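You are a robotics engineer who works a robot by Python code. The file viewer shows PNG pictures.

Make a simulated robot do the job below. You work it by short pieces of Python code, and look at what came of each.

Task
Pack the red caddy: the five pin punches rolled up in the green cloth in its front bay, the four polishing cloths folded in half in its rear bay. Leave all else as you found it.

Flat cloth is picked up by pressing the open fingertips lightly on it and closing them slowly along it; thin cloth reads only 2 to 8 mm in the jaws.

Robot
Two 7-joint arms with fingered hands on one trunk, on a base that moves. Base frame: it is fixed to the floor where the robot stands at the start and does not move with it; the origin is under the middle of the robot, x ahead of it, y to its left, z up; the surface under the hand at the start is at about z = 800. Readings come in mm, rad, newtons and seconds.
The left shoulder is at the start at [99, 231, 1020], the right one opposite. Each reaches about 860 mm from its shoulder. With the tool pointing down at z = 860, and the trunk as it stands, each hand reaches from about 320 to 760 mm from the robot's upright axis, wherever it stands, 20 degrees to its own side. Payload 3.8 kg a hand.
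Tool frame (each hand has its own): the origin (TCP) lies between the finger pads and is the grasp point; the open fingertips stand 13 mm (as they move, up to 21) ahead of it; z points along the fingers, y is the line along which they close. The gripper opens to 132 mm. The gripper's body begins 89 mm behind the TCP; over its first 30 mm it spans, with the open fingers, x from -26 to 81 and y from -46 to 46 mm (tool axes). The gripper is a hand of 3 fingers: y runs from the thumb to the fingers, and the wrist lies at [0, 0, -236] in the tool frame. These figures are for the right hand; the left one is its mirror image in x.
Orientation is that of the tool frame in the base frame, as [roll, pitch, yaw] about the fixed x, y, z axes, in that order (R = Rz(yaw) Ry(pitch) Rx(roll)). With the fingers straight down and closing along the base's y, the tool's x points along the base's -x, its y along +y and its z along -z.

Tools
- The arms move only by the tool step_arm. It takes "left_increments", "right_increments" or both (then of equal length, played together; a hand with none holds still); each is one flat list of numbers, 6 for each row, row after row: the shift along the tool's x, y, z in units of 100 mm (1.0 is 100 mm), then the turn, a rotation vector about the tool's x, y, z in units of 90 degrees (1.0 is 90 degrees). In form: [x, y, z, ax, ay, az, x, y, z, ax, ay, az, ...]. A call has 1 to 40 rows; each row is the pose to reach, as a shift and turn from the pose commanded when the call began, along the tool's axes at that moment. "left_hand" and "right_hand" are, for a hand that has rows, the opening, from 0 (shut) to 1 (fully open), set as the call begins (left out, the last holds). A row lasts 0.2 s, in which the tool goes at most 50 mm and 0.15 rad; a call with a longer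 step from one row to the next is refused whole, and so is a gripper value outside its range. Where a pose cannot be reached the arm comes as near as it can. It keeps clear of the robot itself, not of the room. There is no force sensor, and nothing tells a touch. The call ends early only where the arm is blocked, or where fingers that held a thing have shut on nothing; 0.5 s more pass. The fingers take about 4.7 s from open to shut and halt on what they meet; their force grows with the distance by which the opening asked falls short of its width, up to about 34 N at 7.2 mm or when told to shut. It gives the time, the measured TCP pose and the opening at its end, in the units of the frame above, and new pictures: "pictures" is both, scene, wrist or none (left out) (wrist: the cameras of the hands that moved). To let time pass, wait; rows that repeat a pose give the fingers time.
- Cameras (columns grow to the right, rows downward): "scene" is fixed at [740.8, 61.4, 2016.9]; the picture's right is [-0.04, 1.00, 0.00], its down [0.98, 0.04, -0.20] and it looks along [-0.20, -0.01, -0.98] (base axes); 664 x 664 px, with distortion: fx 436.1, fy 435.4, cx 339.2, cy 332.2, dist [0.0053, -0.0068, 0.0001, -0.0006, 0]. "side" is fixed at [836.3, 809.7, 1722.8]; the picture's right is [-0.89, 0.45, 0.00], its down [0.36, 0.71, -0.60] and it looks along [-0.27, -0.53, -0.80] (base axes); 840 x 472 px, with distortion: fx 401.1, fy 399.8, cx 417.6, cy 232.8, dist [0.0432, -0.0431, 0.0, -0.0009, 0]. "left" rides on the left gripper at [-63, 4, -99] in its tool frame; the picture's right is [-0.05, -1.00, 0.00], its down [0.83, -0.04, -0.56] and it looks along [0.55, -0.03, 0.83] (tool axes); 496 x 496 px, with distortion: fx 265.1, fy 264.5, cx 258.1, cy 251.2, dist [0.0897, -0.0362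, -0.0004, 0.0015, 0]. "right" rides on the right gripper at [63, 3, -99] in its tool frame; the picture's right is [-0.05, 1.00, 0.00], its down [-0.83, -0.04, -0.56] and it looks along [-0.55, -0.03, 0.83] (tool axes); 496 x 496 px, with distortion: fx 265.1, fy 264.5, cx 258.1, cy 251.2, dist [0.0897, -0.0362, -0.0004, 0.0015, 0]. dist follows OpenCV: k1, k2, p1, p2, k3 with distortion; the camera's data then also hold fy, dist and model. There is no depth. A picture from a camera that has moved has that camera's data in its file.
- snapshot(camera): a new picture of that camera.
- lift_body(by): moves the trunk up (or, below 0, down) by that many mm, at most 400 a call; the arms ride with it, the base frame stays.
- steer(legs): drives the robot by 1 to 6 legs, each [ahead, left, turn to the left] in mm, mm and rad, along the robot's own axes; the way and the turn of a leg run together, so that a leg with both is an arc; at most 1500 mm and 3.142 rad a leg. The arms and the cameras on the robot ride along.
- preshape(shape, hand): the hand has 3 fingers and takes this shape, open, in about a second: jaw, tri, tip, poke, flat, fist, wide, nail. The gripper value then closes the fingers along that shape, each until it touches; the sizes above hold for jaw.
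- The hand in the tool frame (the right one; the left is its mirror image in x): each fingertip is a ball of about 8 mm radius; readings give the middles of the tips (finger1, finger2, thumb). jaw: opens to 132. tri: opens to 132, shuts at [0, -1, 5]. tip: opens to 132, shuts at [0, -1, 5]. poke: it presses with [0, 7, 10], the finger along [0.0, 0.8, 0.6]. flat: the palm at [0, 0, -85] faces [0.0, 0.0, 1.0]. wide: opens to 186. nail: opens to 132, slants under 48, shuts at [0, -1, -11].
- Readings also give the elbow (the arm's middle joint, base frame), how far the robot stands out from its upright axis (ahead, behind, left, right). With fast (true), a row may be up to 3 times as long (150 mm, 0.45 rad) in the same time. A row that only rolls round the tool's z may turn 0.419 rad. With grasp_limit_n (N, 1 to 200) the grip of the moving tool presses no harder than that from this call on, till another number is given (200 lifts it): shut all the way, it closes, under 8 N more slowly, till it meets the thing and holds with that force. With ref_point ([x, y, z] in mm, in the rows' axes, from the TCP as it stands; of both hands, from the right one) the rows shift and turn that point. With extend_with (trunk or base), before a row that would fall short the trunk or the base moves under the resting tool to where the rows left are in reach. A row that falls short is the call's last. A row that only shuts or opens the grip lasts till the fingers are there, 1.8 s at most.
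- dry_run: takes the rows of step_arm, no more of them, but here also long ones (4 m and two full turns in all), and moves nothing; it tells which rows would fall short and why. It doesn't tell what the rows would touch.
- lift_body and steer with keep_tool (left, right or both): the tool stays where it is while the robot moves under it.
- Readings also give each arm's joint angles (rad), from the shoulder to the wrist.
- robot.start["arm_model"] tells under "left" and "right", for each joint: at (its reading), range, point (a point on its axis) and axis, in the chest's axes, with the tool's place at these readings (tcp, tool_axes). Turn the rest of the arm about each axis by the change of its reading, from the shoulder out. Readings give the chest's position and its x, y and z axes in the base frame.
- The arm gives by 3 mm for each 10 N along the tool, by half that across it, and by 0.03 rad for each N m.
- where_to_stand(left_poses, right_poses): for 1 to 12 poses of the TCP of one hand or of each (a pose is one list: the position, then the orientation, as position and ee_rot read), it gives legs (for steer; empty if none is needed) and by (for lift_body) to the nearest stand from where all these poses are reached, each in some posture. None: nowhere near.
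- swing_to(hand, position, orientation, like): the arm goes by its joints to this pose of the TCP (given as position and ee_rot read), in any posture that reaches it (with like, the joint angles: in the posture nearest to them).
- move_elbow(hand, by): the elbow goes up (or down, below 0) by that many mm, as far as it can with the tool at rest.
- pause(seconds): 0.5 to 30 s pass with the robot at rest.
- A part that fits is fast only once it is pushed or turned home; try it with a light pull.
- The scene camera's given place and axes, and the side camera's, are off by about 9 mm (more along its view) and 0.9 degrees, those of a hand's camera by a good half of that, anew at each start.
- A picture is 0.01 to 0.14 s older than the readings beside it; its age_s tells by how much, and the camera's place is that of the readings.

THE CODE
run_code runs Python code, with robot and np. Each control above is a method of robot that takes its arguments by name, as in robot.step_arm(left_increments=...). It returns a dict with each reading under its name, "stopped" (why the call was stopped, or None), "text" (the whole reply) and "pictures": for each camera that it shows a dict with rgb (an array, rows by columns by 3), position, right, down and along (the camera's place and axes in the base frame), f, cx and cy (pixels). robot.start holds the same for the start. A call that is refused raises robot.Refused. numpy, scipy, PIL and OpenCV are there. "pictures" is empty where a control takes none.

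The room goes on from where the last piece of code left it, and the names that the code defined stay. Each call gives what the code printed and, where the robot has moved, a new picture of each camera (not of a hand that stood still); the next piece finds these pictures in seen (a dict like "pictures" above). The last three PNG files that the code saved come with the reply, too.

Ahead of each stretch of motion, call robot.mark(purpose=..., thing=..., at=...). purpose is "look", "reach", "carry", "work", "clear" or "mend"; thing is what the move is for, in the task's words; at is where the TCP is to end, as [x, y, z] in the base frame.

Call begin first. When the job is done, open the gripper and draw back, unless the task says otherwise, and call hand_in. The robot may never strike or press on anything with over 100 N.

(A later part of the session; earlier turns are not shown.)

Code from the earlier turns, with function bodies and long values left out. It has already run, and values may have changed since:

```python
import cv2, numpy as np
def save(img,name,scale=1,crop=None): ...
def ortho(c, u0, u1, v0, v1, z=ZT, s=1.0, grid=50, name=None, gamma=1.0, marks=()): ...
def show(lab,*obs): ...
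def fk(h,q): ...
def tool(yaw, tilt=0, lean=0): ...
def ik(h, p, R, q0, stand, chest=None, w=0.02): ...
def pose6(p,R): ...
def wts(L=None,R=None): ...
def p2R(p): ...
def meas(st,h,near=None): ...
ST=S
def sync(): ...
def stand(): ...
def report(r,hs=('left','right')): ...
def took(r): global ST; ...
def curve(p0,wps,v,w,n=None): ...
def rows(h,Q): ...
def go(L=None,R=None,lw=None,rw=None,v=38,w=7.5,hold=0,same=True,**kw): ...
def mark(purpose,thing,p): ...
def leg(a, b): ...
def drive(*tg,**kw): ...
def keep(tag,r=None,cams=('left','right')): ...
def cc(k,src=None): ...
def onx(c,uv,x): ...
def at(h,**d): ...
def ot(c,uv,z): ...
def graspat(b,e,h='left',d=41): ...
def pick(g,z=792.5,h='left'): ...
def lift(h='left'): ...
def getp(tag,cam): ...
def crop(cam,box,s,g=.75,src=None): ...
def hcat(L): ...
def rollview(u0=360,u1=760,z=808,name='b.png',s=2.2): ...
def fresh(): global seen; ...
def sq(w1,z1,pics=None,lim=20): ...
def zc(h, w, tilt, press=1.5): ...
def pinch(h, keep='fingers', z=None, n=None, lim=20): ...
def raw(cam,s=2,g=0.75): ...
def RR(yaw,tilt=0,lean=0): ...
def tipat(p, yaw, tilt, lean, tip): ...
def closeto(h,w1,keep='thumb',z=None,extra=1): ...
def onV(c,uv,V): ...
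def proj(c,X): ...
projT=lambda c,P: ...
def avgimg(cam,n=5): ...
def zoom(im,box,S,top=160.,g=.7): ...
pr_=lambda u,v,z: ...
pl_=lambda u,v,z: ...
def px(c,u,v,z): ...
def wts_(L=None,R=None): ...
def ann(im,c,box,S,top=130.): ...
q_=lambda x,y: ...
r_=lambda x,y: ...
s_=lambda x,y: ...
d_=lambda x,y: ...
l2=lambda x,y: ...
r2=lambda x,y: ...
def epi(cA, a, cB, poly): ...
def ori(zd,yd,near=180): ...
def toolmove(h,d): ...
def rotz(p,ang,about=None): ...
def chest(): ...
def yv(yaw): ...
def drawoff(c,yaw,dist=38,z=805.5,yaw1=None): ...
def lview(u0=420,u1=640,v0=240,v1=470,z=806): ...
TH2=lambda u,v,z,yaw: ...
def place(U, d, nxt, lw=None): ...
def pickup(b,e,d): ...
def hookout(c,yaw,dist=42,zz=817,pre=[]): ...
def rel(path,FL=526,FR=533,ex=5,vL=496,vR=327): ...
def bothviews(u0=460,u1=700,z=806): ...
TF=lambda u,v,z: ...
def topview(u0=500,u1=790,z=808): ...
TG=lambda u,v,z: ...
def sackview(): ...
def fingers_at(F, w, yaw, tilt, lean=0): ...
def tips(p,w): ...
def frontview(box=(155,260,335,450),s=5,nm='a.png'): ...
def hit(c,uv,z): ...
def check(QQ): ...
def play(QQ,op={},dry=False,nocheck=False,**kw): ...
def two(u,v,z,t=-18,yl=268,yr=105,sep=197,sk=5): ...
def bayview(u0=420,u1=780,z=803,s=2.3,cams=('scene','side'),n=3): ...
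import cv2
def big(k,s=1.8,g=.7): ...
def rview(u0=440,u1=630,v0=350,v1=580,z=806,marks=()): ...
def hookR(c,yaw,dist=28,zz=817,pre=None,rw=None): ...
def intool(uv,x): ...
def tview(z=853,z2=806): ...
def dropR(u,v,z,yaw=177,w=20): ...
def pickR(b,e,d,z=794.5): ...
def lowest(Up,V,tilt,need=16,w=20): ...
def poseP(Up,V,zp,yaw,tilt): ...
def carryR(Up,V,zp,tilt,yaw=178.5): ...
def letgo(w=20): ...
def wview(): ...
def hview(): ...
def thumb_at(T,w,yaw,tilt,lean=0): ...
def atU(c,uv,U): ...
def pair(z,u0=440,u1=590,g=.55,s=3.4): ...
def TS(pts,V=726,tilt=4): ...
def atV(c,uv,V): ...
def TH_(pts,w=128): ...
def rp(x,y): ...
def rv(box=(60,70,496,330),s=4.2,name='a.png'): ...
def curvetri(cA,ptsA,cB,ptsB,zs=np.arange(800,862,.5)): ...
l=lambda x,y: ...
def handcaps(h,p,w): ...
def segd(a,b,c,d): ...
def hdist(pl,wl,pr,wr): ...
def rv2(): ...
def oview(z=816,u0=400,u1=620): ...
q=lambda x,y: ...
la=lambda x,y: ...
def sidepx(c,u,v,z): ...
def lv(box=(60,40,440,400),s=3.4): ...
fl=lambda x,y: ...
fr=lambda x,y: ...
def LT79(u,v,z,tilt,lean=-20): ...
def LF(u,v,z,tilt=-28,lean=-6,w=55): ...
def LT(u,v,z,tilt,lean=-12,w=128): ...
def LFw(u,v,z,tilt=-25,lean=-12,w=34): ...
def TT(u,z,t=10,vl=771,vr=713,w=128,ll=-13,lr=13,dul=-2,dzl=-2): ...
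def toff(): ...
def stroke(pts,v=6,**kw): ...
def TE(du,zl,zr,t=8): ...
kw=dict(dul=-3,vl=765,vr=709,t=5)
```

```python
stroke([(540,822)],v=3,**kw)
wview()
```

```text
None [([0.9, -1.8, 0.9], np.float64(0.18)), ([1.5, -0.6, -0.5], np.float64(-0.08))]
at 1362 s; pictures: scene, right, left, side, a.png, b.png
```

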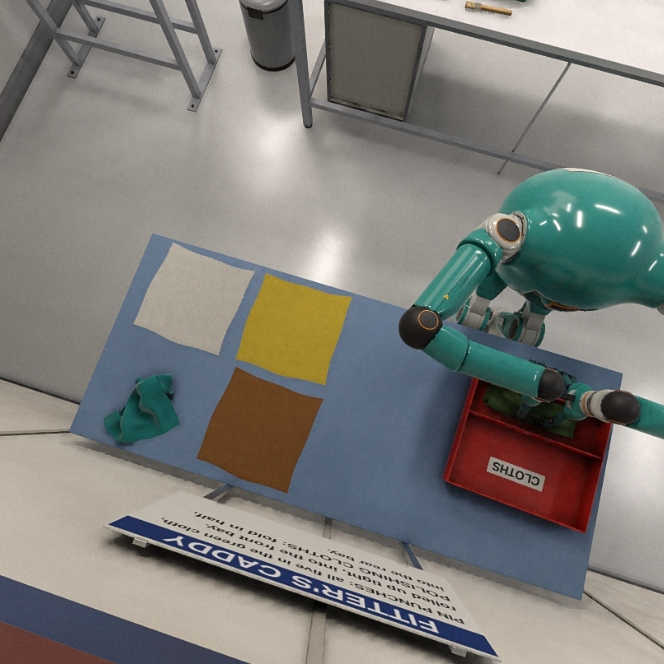

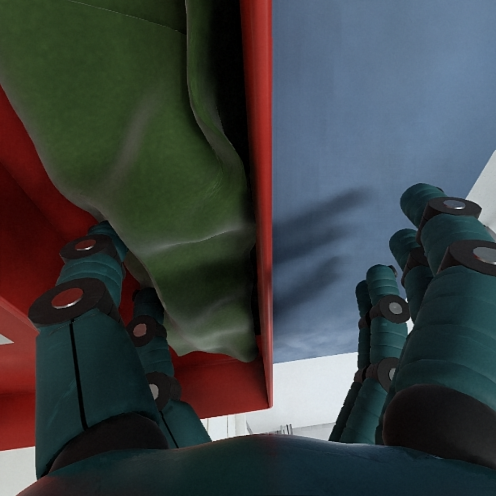

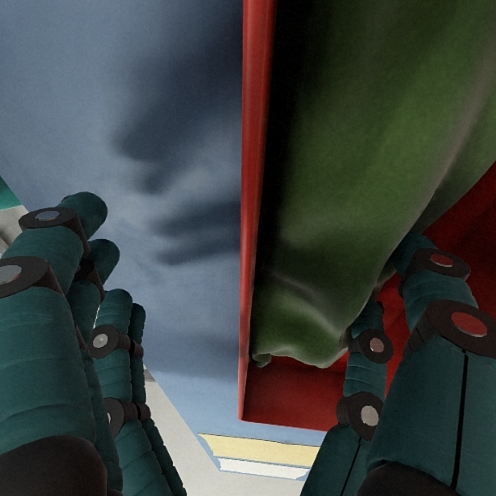

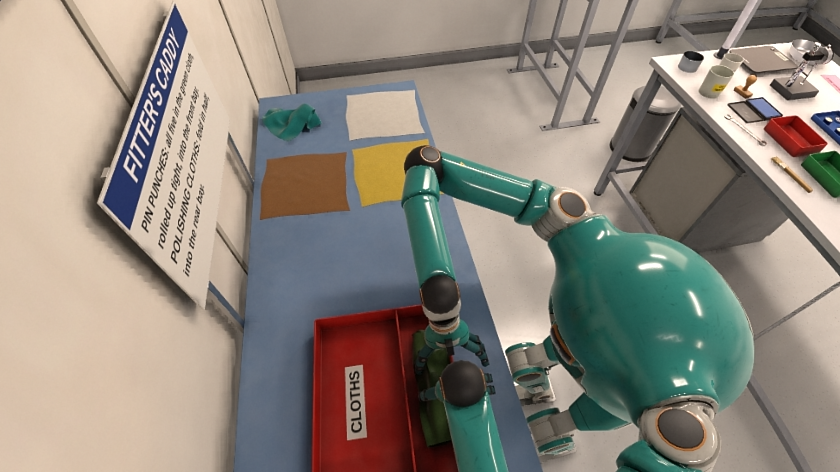

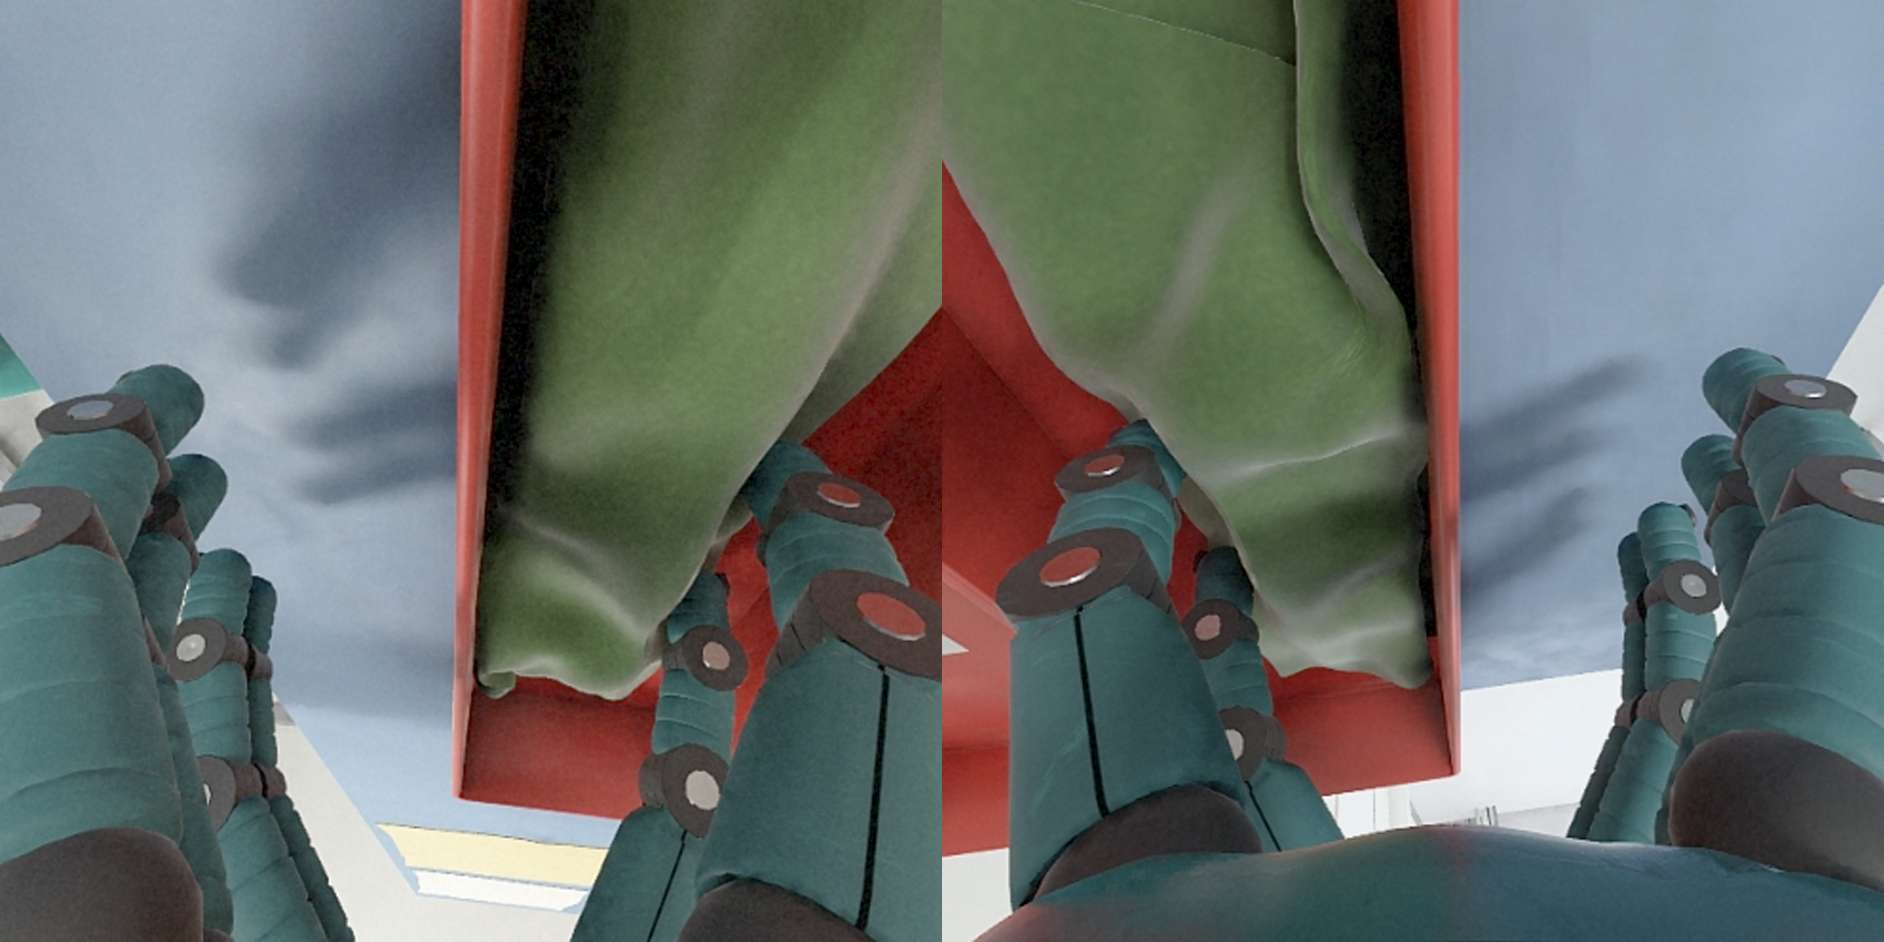

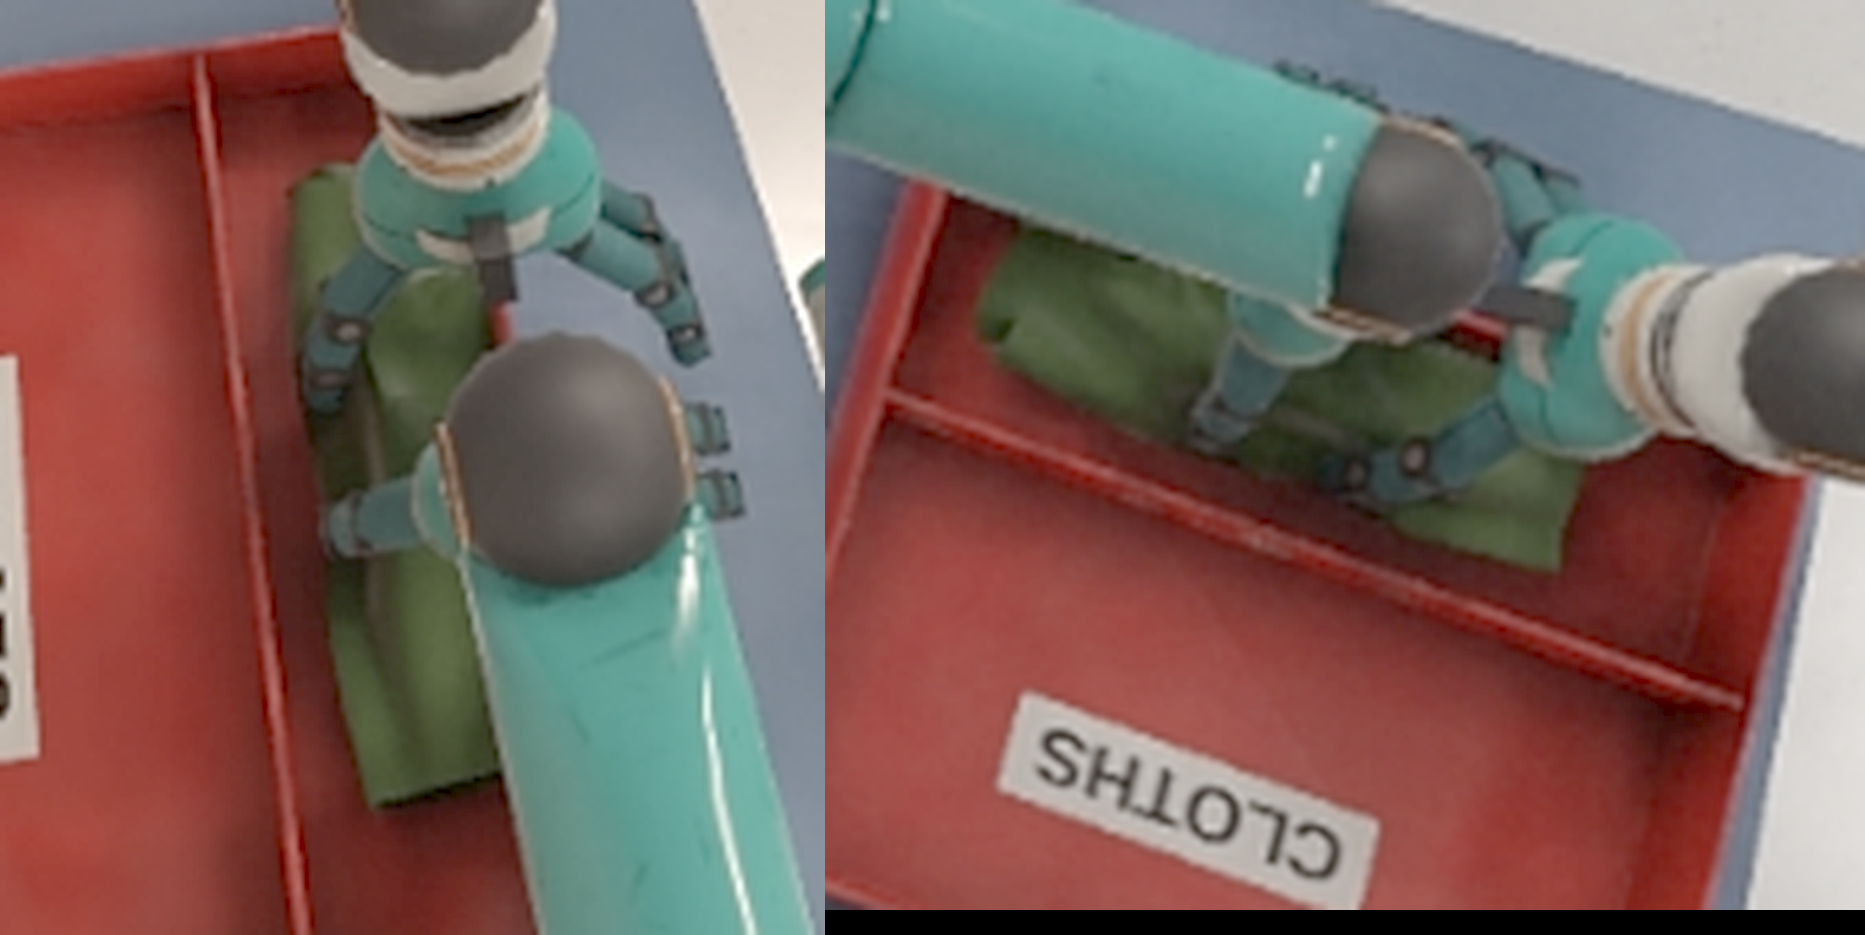

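```python
stroke([(536,826),(533,833)],v=3,**kw)
wview()
```

```text
None [([0.2, -1.7, 0.6], np.float64(0.18)), ([1.6, -0.2, -0.5], np.float64(0.1))]
at 1364 s; pictures: scene, right, left, side, a.png, b.png
```

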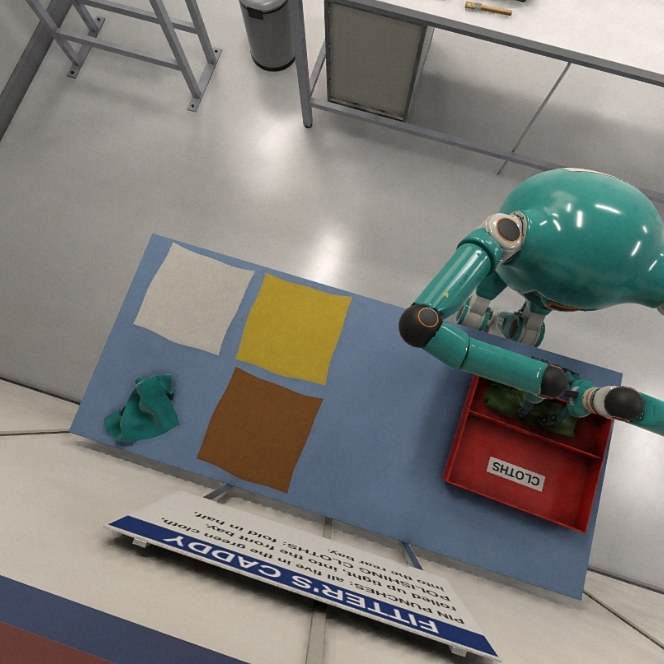

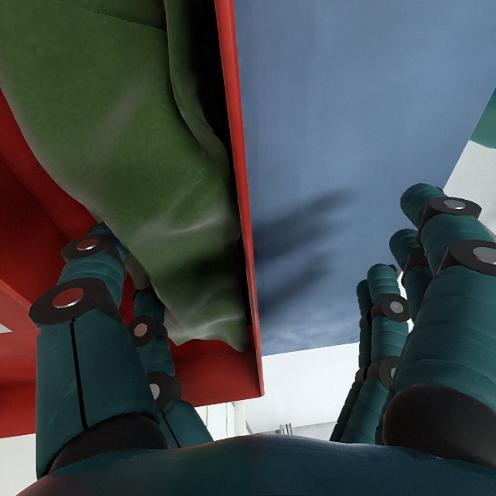

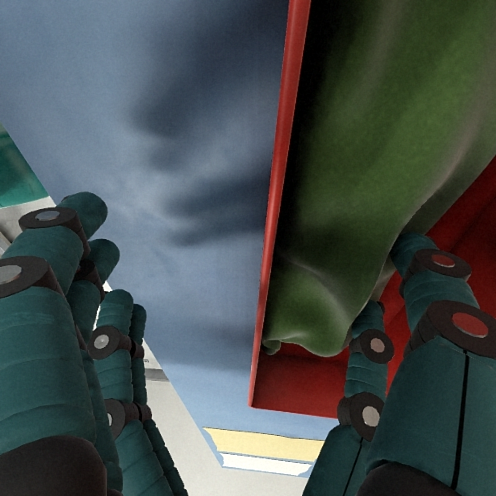

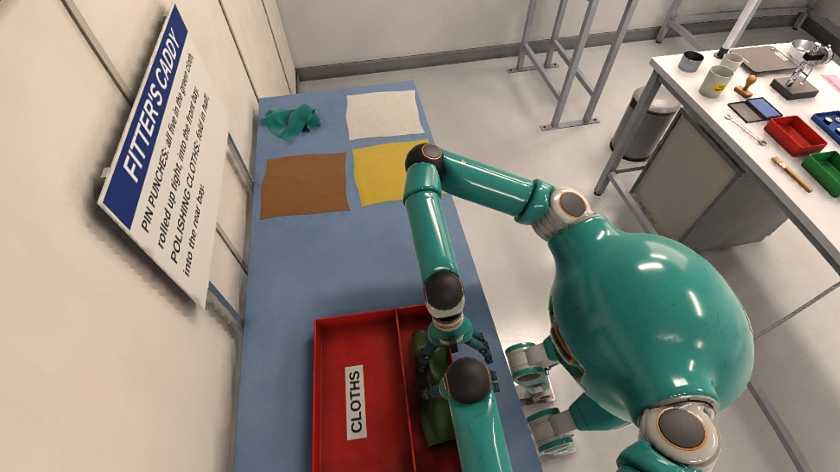

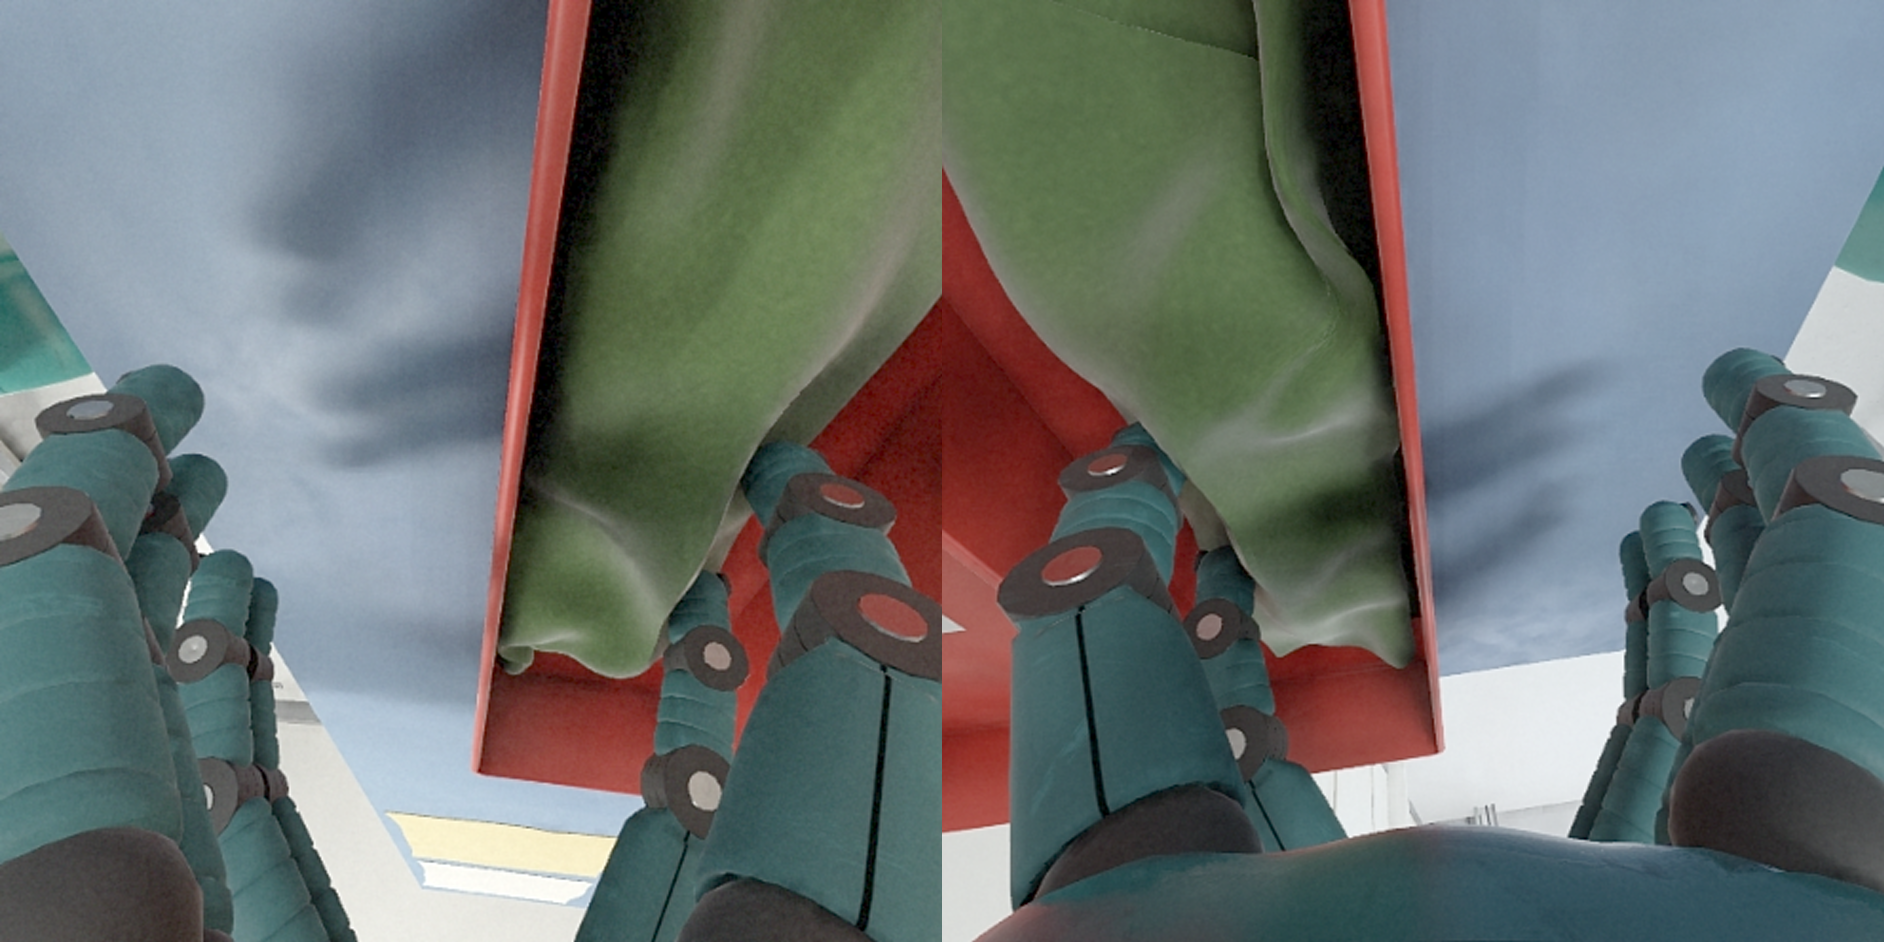

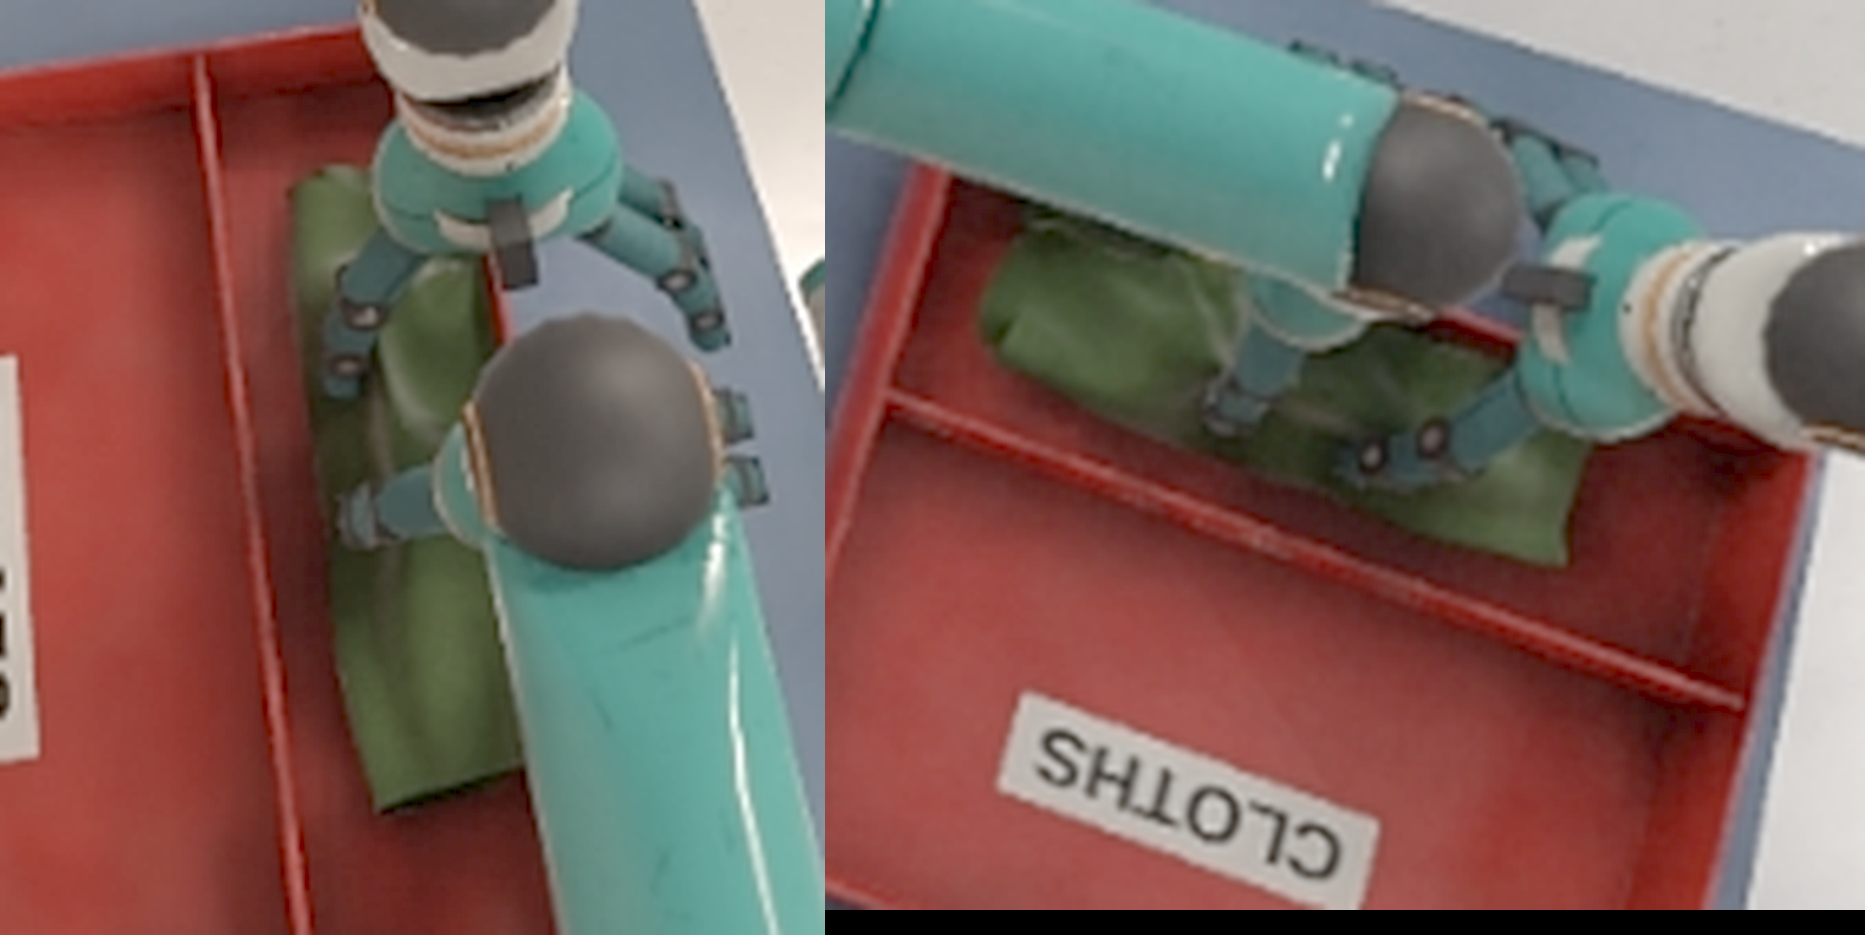

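```python
a=TT(531,846,**kw); b=TT(533,875,**kw)
Lp=np.array([486,ST and 822.7,935,180,0,0.]); Rp=np.array([486,622.7,935,180,0,0.])
mark('clear','green cloth',Rp)
r=go(L=[a[0],b[0],Lp],R=[a[1],b[1],Rp],v=16,w=5)
wview(); print(ST['stands out'], ST['trunk travel left (down, up)'], ST['chest position'])
```

```text
t 1366.9 stopped None
  left [487.  821.  935.6 180.1  -0.2   0.1] off [ 1.  -1.7  0.6  0.1 -0.2  0.1] w 126.5 tips [[-12.0, 71.7, 5.9], [11.8, 72.6, 4.6], [0.0, -73.3, 4.5]]
  right [486.6 621.8 934.1 180.2   0.1  -0.1] off [ 0.6 -0.9 -0.9  0.2  0.1 -0.1] w 128.0 tips [[11.4, 72.0, 4.9], [-12.1, 72.3, 4.9], [0.3, -73.0, 4.0]]
[510.0, 290.0, 450.0, 450.0] [-300.0, 182.0] [314.5, 664.6, 1002.7]
at 1367 s; pictures: scene, right, left, side, a.png, b.png
```

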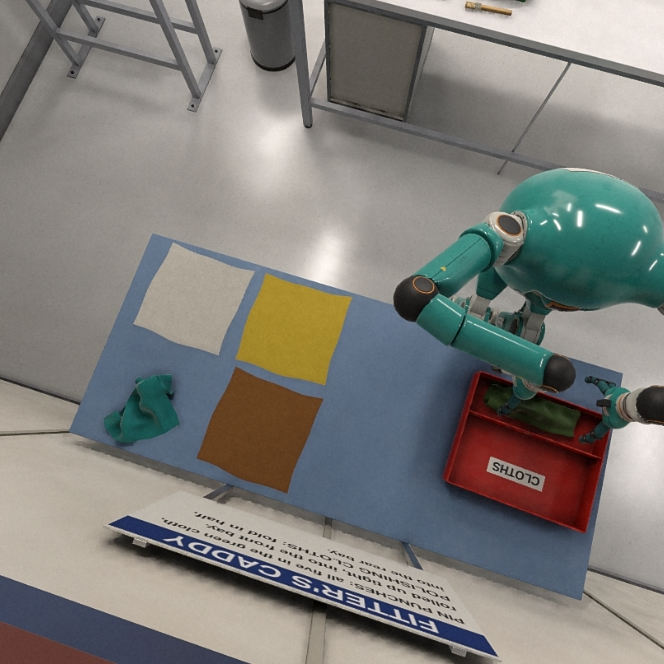

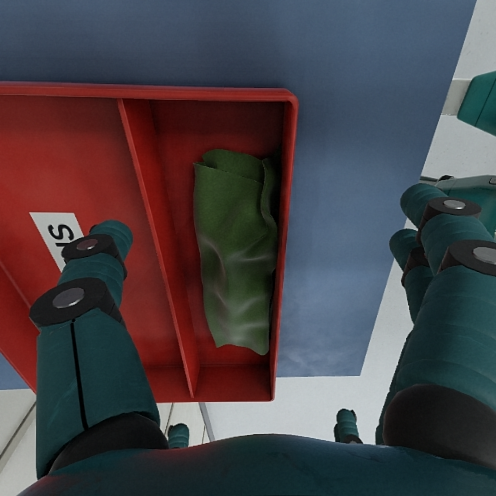

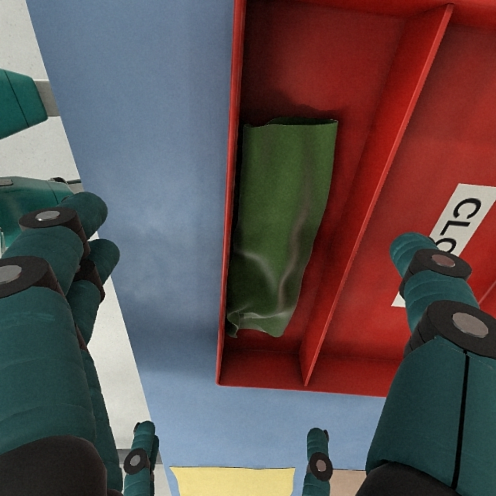

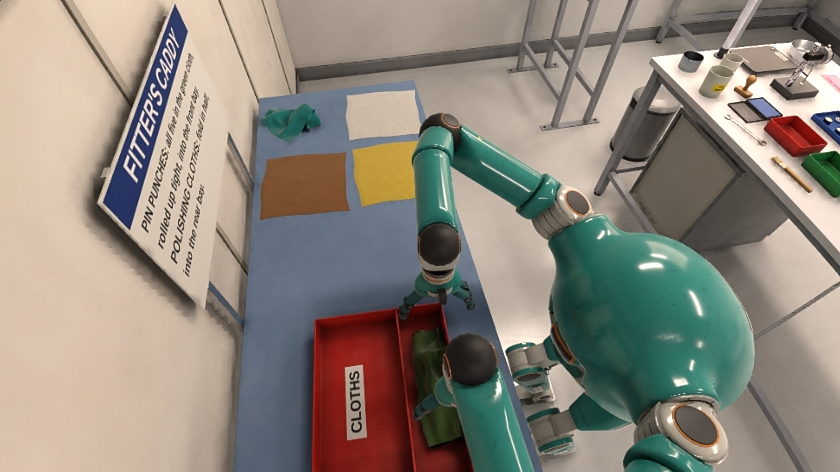

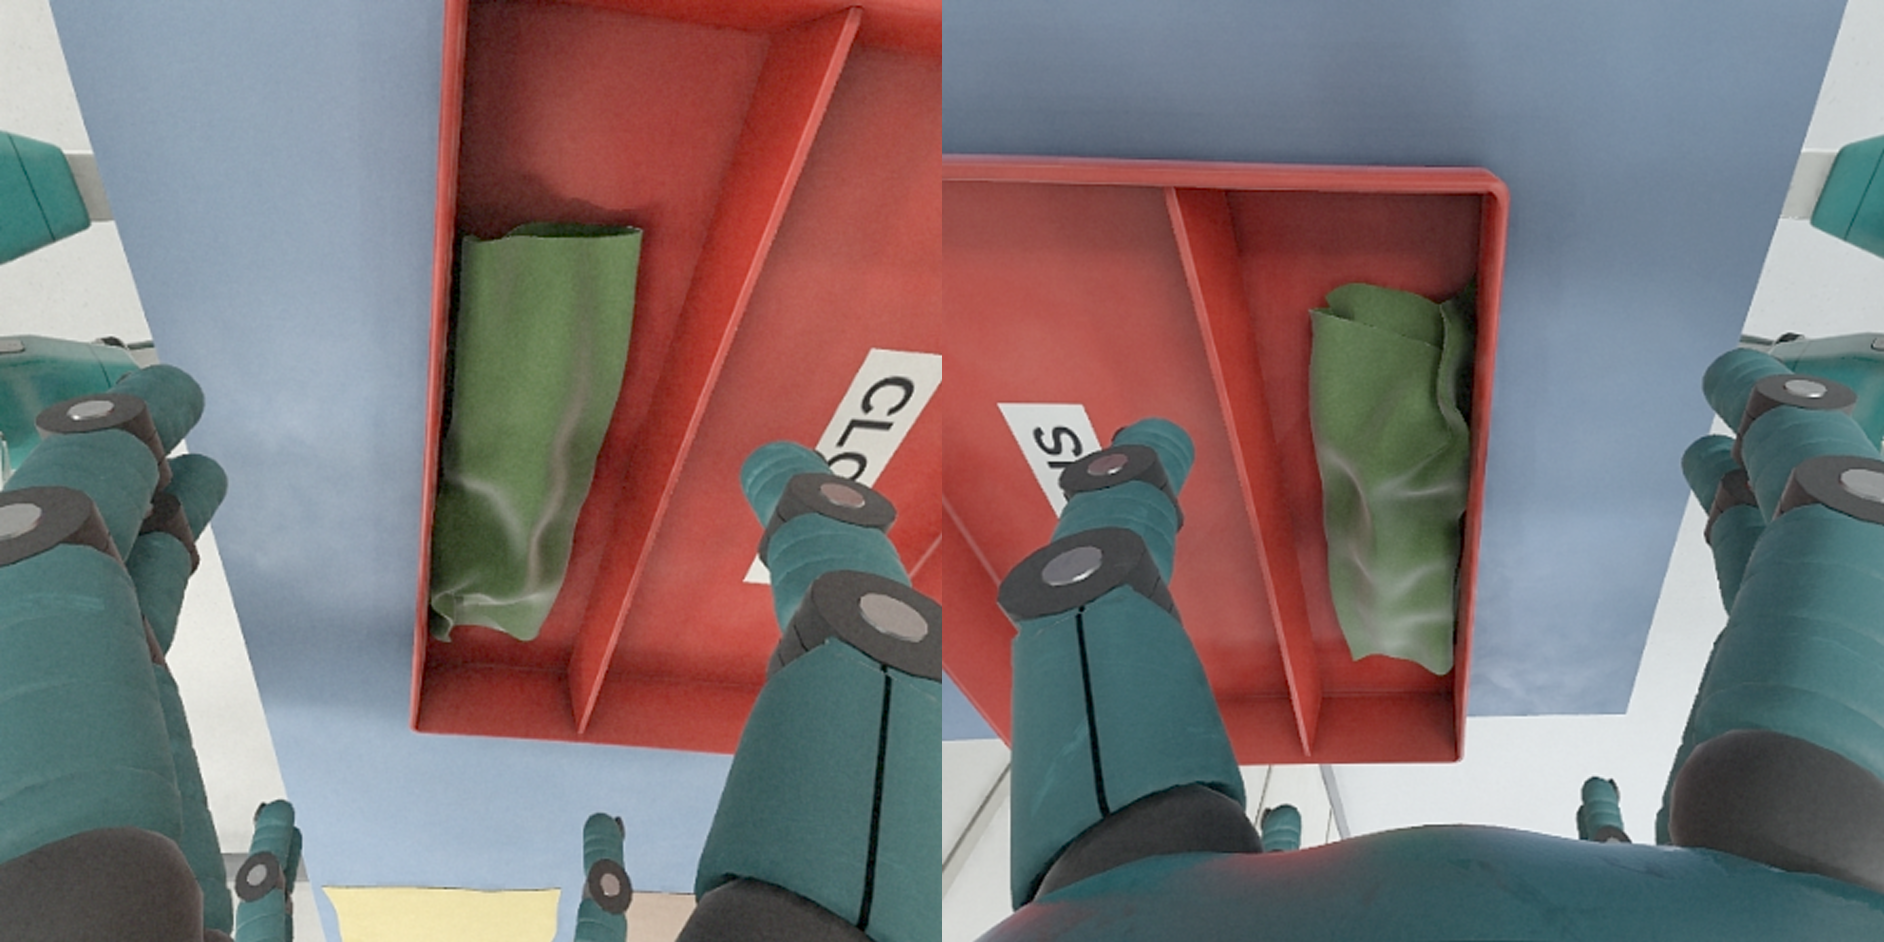

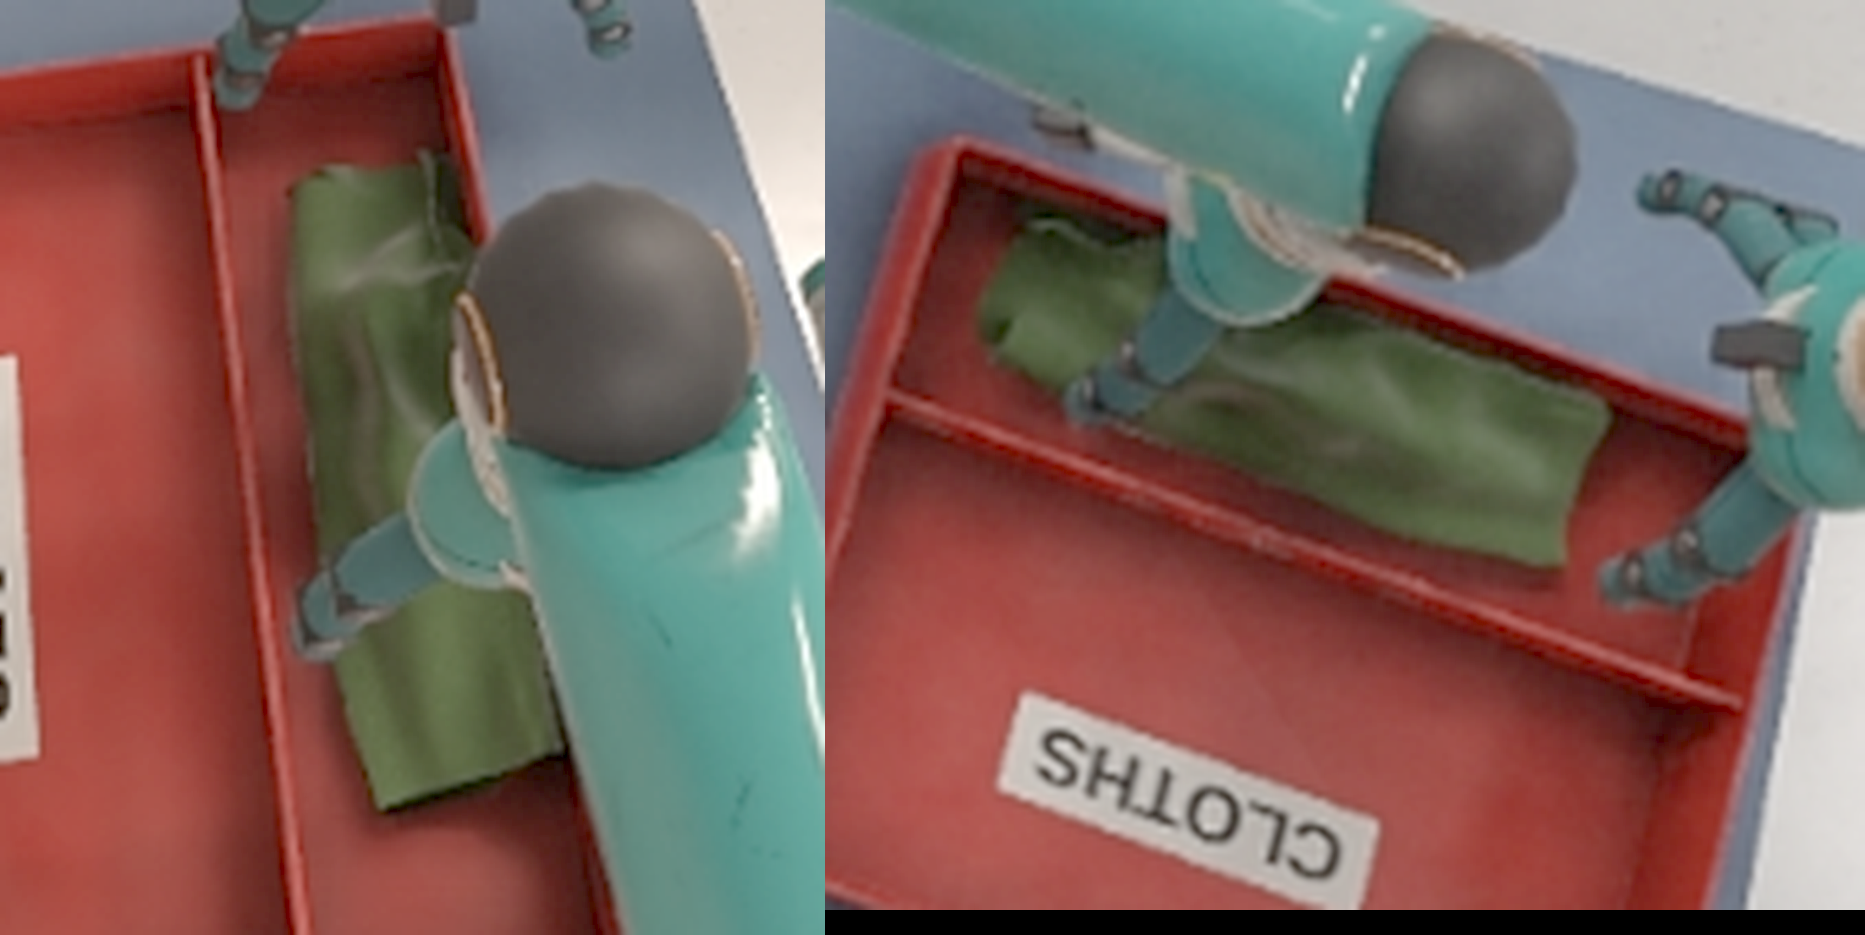

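```python
c=dict(cc('scene')); c['rgb']=avgimg('scene',8).astype(np.uint8)
A=ortho(c,320,960,-460,260,z=799,s=1.35,grid=50,gamma=.8)
c=dict(cc('side')); c['rgb']=avgimg('side',8).astype(np.uint8)
B=ortho(c,320,960,-460,260,z=799,s=1.35,grid=50,gamma=.8)
save(hcat([A,B]),'a.png')
```

```text
at 1367 s; pictures: a.png
```

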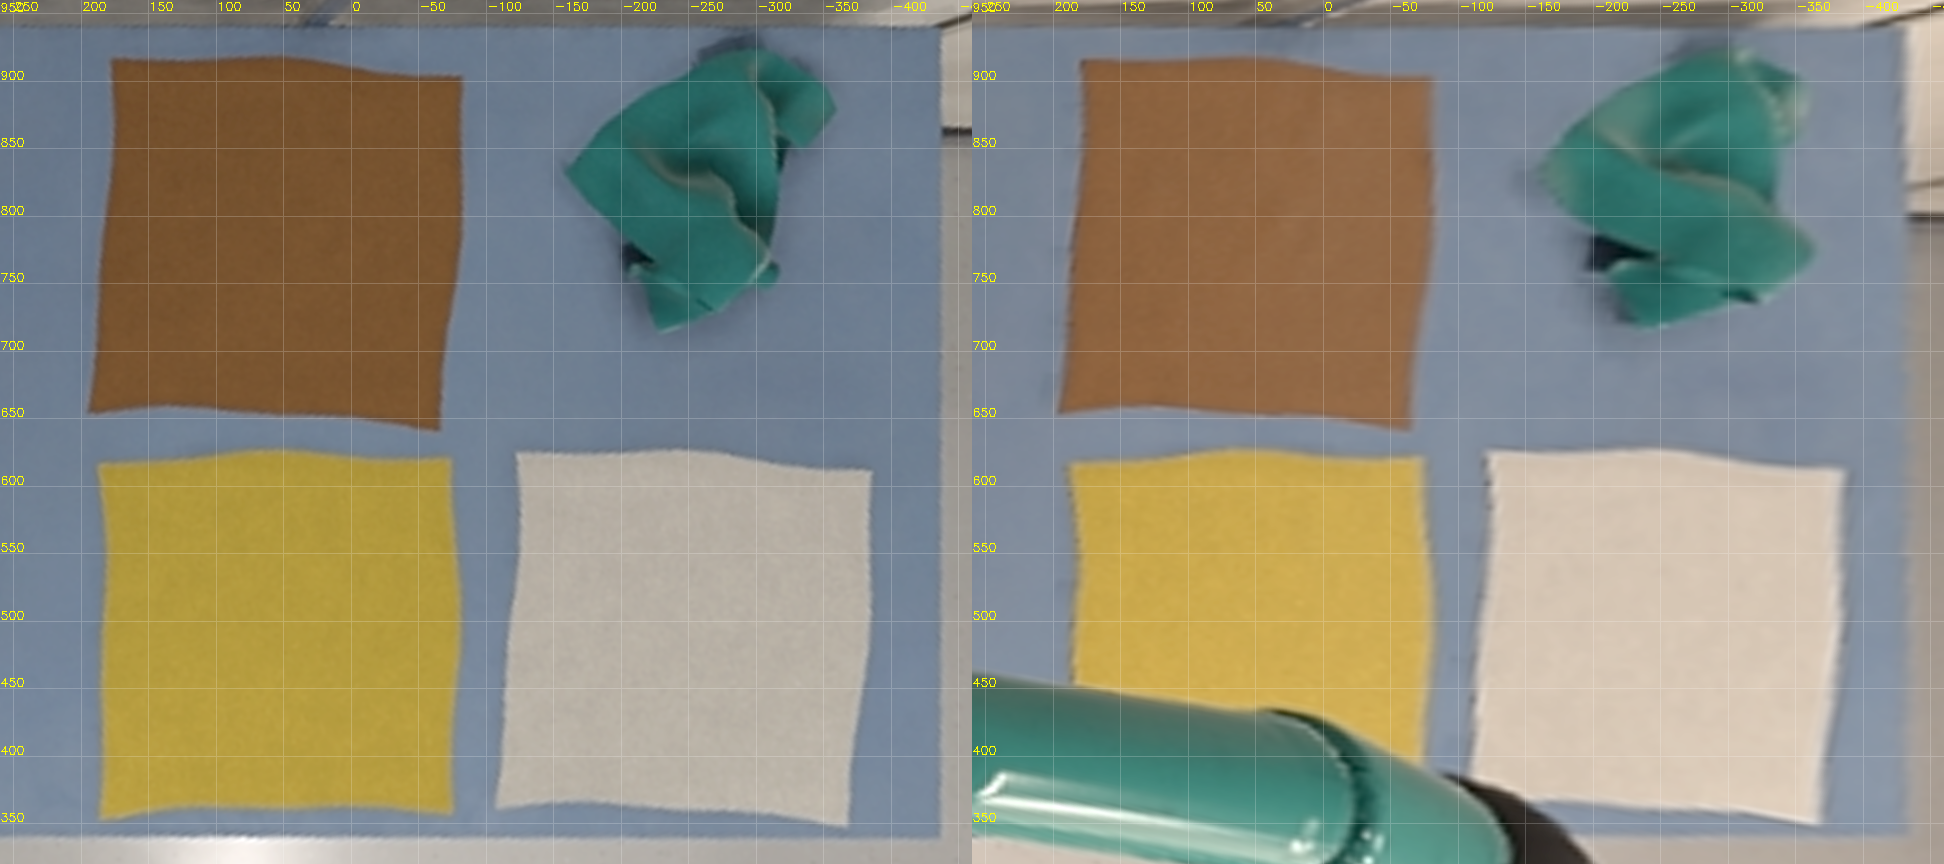

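```python
c=dict(cc('scene')); c['rgb']=avgimg('scene',8).astype(np.uint8)
def outline(c,u0,u1,v0,v1,seed,z=799,s=2,th=None):
    im=ortho(c,u0,u1,v0,v1,z=z,s=s,grid=0).astype(np.float32)
    im=cv2.GaussianBlur(im,(0,0),1)
    col=im[int((u1-seed[0])*s),int((v1-seed[1])*s)]
    bg=np.median(np.r_[im[3],im[-3],im[:,3],im[:,-3]],axis=0)
    d=col-bg; t=((im-bg)@d)/(d@d)
    n,lab=cv2.connectedComponents((t>.5).astype(np.uint8)); m=lab==lab[int((u1-seed[0])*s),int((v1-seed[1])*s)]
    def ur(v):
        y=np.where(m[:,int((v1-v)*s)])[0]; return u1-(y.max()+1)/s,u1-y.min()/s
    def vr(u):
        x=np.where(m[int((u1-u)*s)])[0]; return v1-(x.max()+1)/s,v1-x.min()/s
    return ur,vr
CL={}
for nm,box,seed in (('yellow',(345,636,-95,210),(490,50)),('brown',(632,932,-105,215),(780,50)),('white',(343,640,-410,-92),(490,-250))):
    ur,vr=outline(c,*box,seed); a,b=vr(seed[0])
    print(nm,'V',a,b)
    for v in np.linspace(b-18,a+18,7): print('   ',round(v),ur(v),np.mean(ur(v)))
s=stand()
for u in (783,770):
    go(L=[(u,s[1]+100,935,180,0,0),(u,s[1]+100,812,180,0,0)],R=[(u,s[1]-100,935,180,0,0),(u,s[1]-100,812,180,0,0)],dry=True)
```

```text
yellow V -81.0 184.0
    166 (np.float64(355.5), np.float64(617.0)) 486.25
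    128 (np.float64(362.0), np.float64(619.0)) 490.5
    90 (np.float64(362.0), np.float64(624.0)) 493.0
    52 (np.float64(361.5), np.float64(626.0)) 493.75
    13 (np.float64(363.0), np.float64(623.0)) 493.0
    -25 (np.float64(362.0), np.float64(619.0)) 490.5
    -63 (np.float64(358.0), np.float64(620.5)) 489.25
brown V -81.5 184.5
    166 (np.float64(657.0), np.float64(917.0)) 787.0
    128 (np.float64(659.0), np.float64(915.0)) 787.0
    90 (np.float64(655.5), np.float64(917.5)) 786.5
    52 (np.float64(652.5), np.float64(919.0)) 785.75
    13 (np.float64(652.0), np.float64(913.5)) 782.75
    -25 (np.float64(647.0), np.float64(906.0)) 776.5
    -64 (np.float64(641.5), np.float64(904.0)) 772.75
white V -384.0 -117.0
    -135 (np.float64(364.0), np.float64(623.5)) 493.75
    -174 (np.float64(366.0), np.float64(623.0)) 494.5
    -212 (np.float64(362.5), np.float64(624.5)) 493.5
    -250 (np.float64(360.0), np.float64(625.5)) 492.75
    -289 (np.float64(358.5), np.float64(620.5)) 489.5
    -328 (np.float64(354.0), np.float64(614.0)) 484.0
    -366 (np.float64(347.0), np.float64(611.0)) 479.0
14 rows: left hand would fall short: row 8, 9, 10, 11, 12, 13, 14 (row 8: the arm is stretched; short by 15.0 mm and 0.0 rad; the last pose is in reach with the trunk moved by -100.0 mm; with extend_with the robot looks for a place from which the rows are in reach)
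right hand would fall short: row 8, 9, 10, 11, 12, 13, 14 (row 8: the arm is stretched; short by 13.0 mm and 0.0 rad; the last pose is in reach with the trunk moved by -50.0 mm; with extend_with the robot looks for a place from which the rows are in reach)
left fingertips at the last pose, as now bent (base frame): [[910.0, 610.0, 807.0], [903.0, 587.0, 807.0], [1046.0, 559.0, 808.0]]
right fingertips at the last pose, as now bent (base frame): [[850.0, 395.0, 806.0], [856.0, 418.0, 806.0], [993.0, 367.0, 807.0]]
13 rows: left hand would fall short: row 8, 9, 10 (row 8: the arm is stretched; short by 12.0 mm and 0.0 rad; another posture of the arm reaches the last pose; with extend_with the robot looks for a place from which the rows are in reach)
right hand would fall short: row 8, 9, 10 (row 8: the arm is stretched; short by 10.0 mm and 0.0 rad; another posture of the arm reaches the last pose; with extend_with the robot looks for a place from which the rows are in reach)
left fingertips at the last pose, as now bent (base frame): [[897.0, 614.0, 807.0], [891.0, 591.0, 807.0], [1034.0, 563.0, 808.0]]
right fingertips at the last pose, as now bent (base frame): [[837.0, 398.0, 806.0], [844.0, 421.0, 806.0], [980.0, 371.0, 807.0]]
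at 1367 s; pictures: scene, side
```

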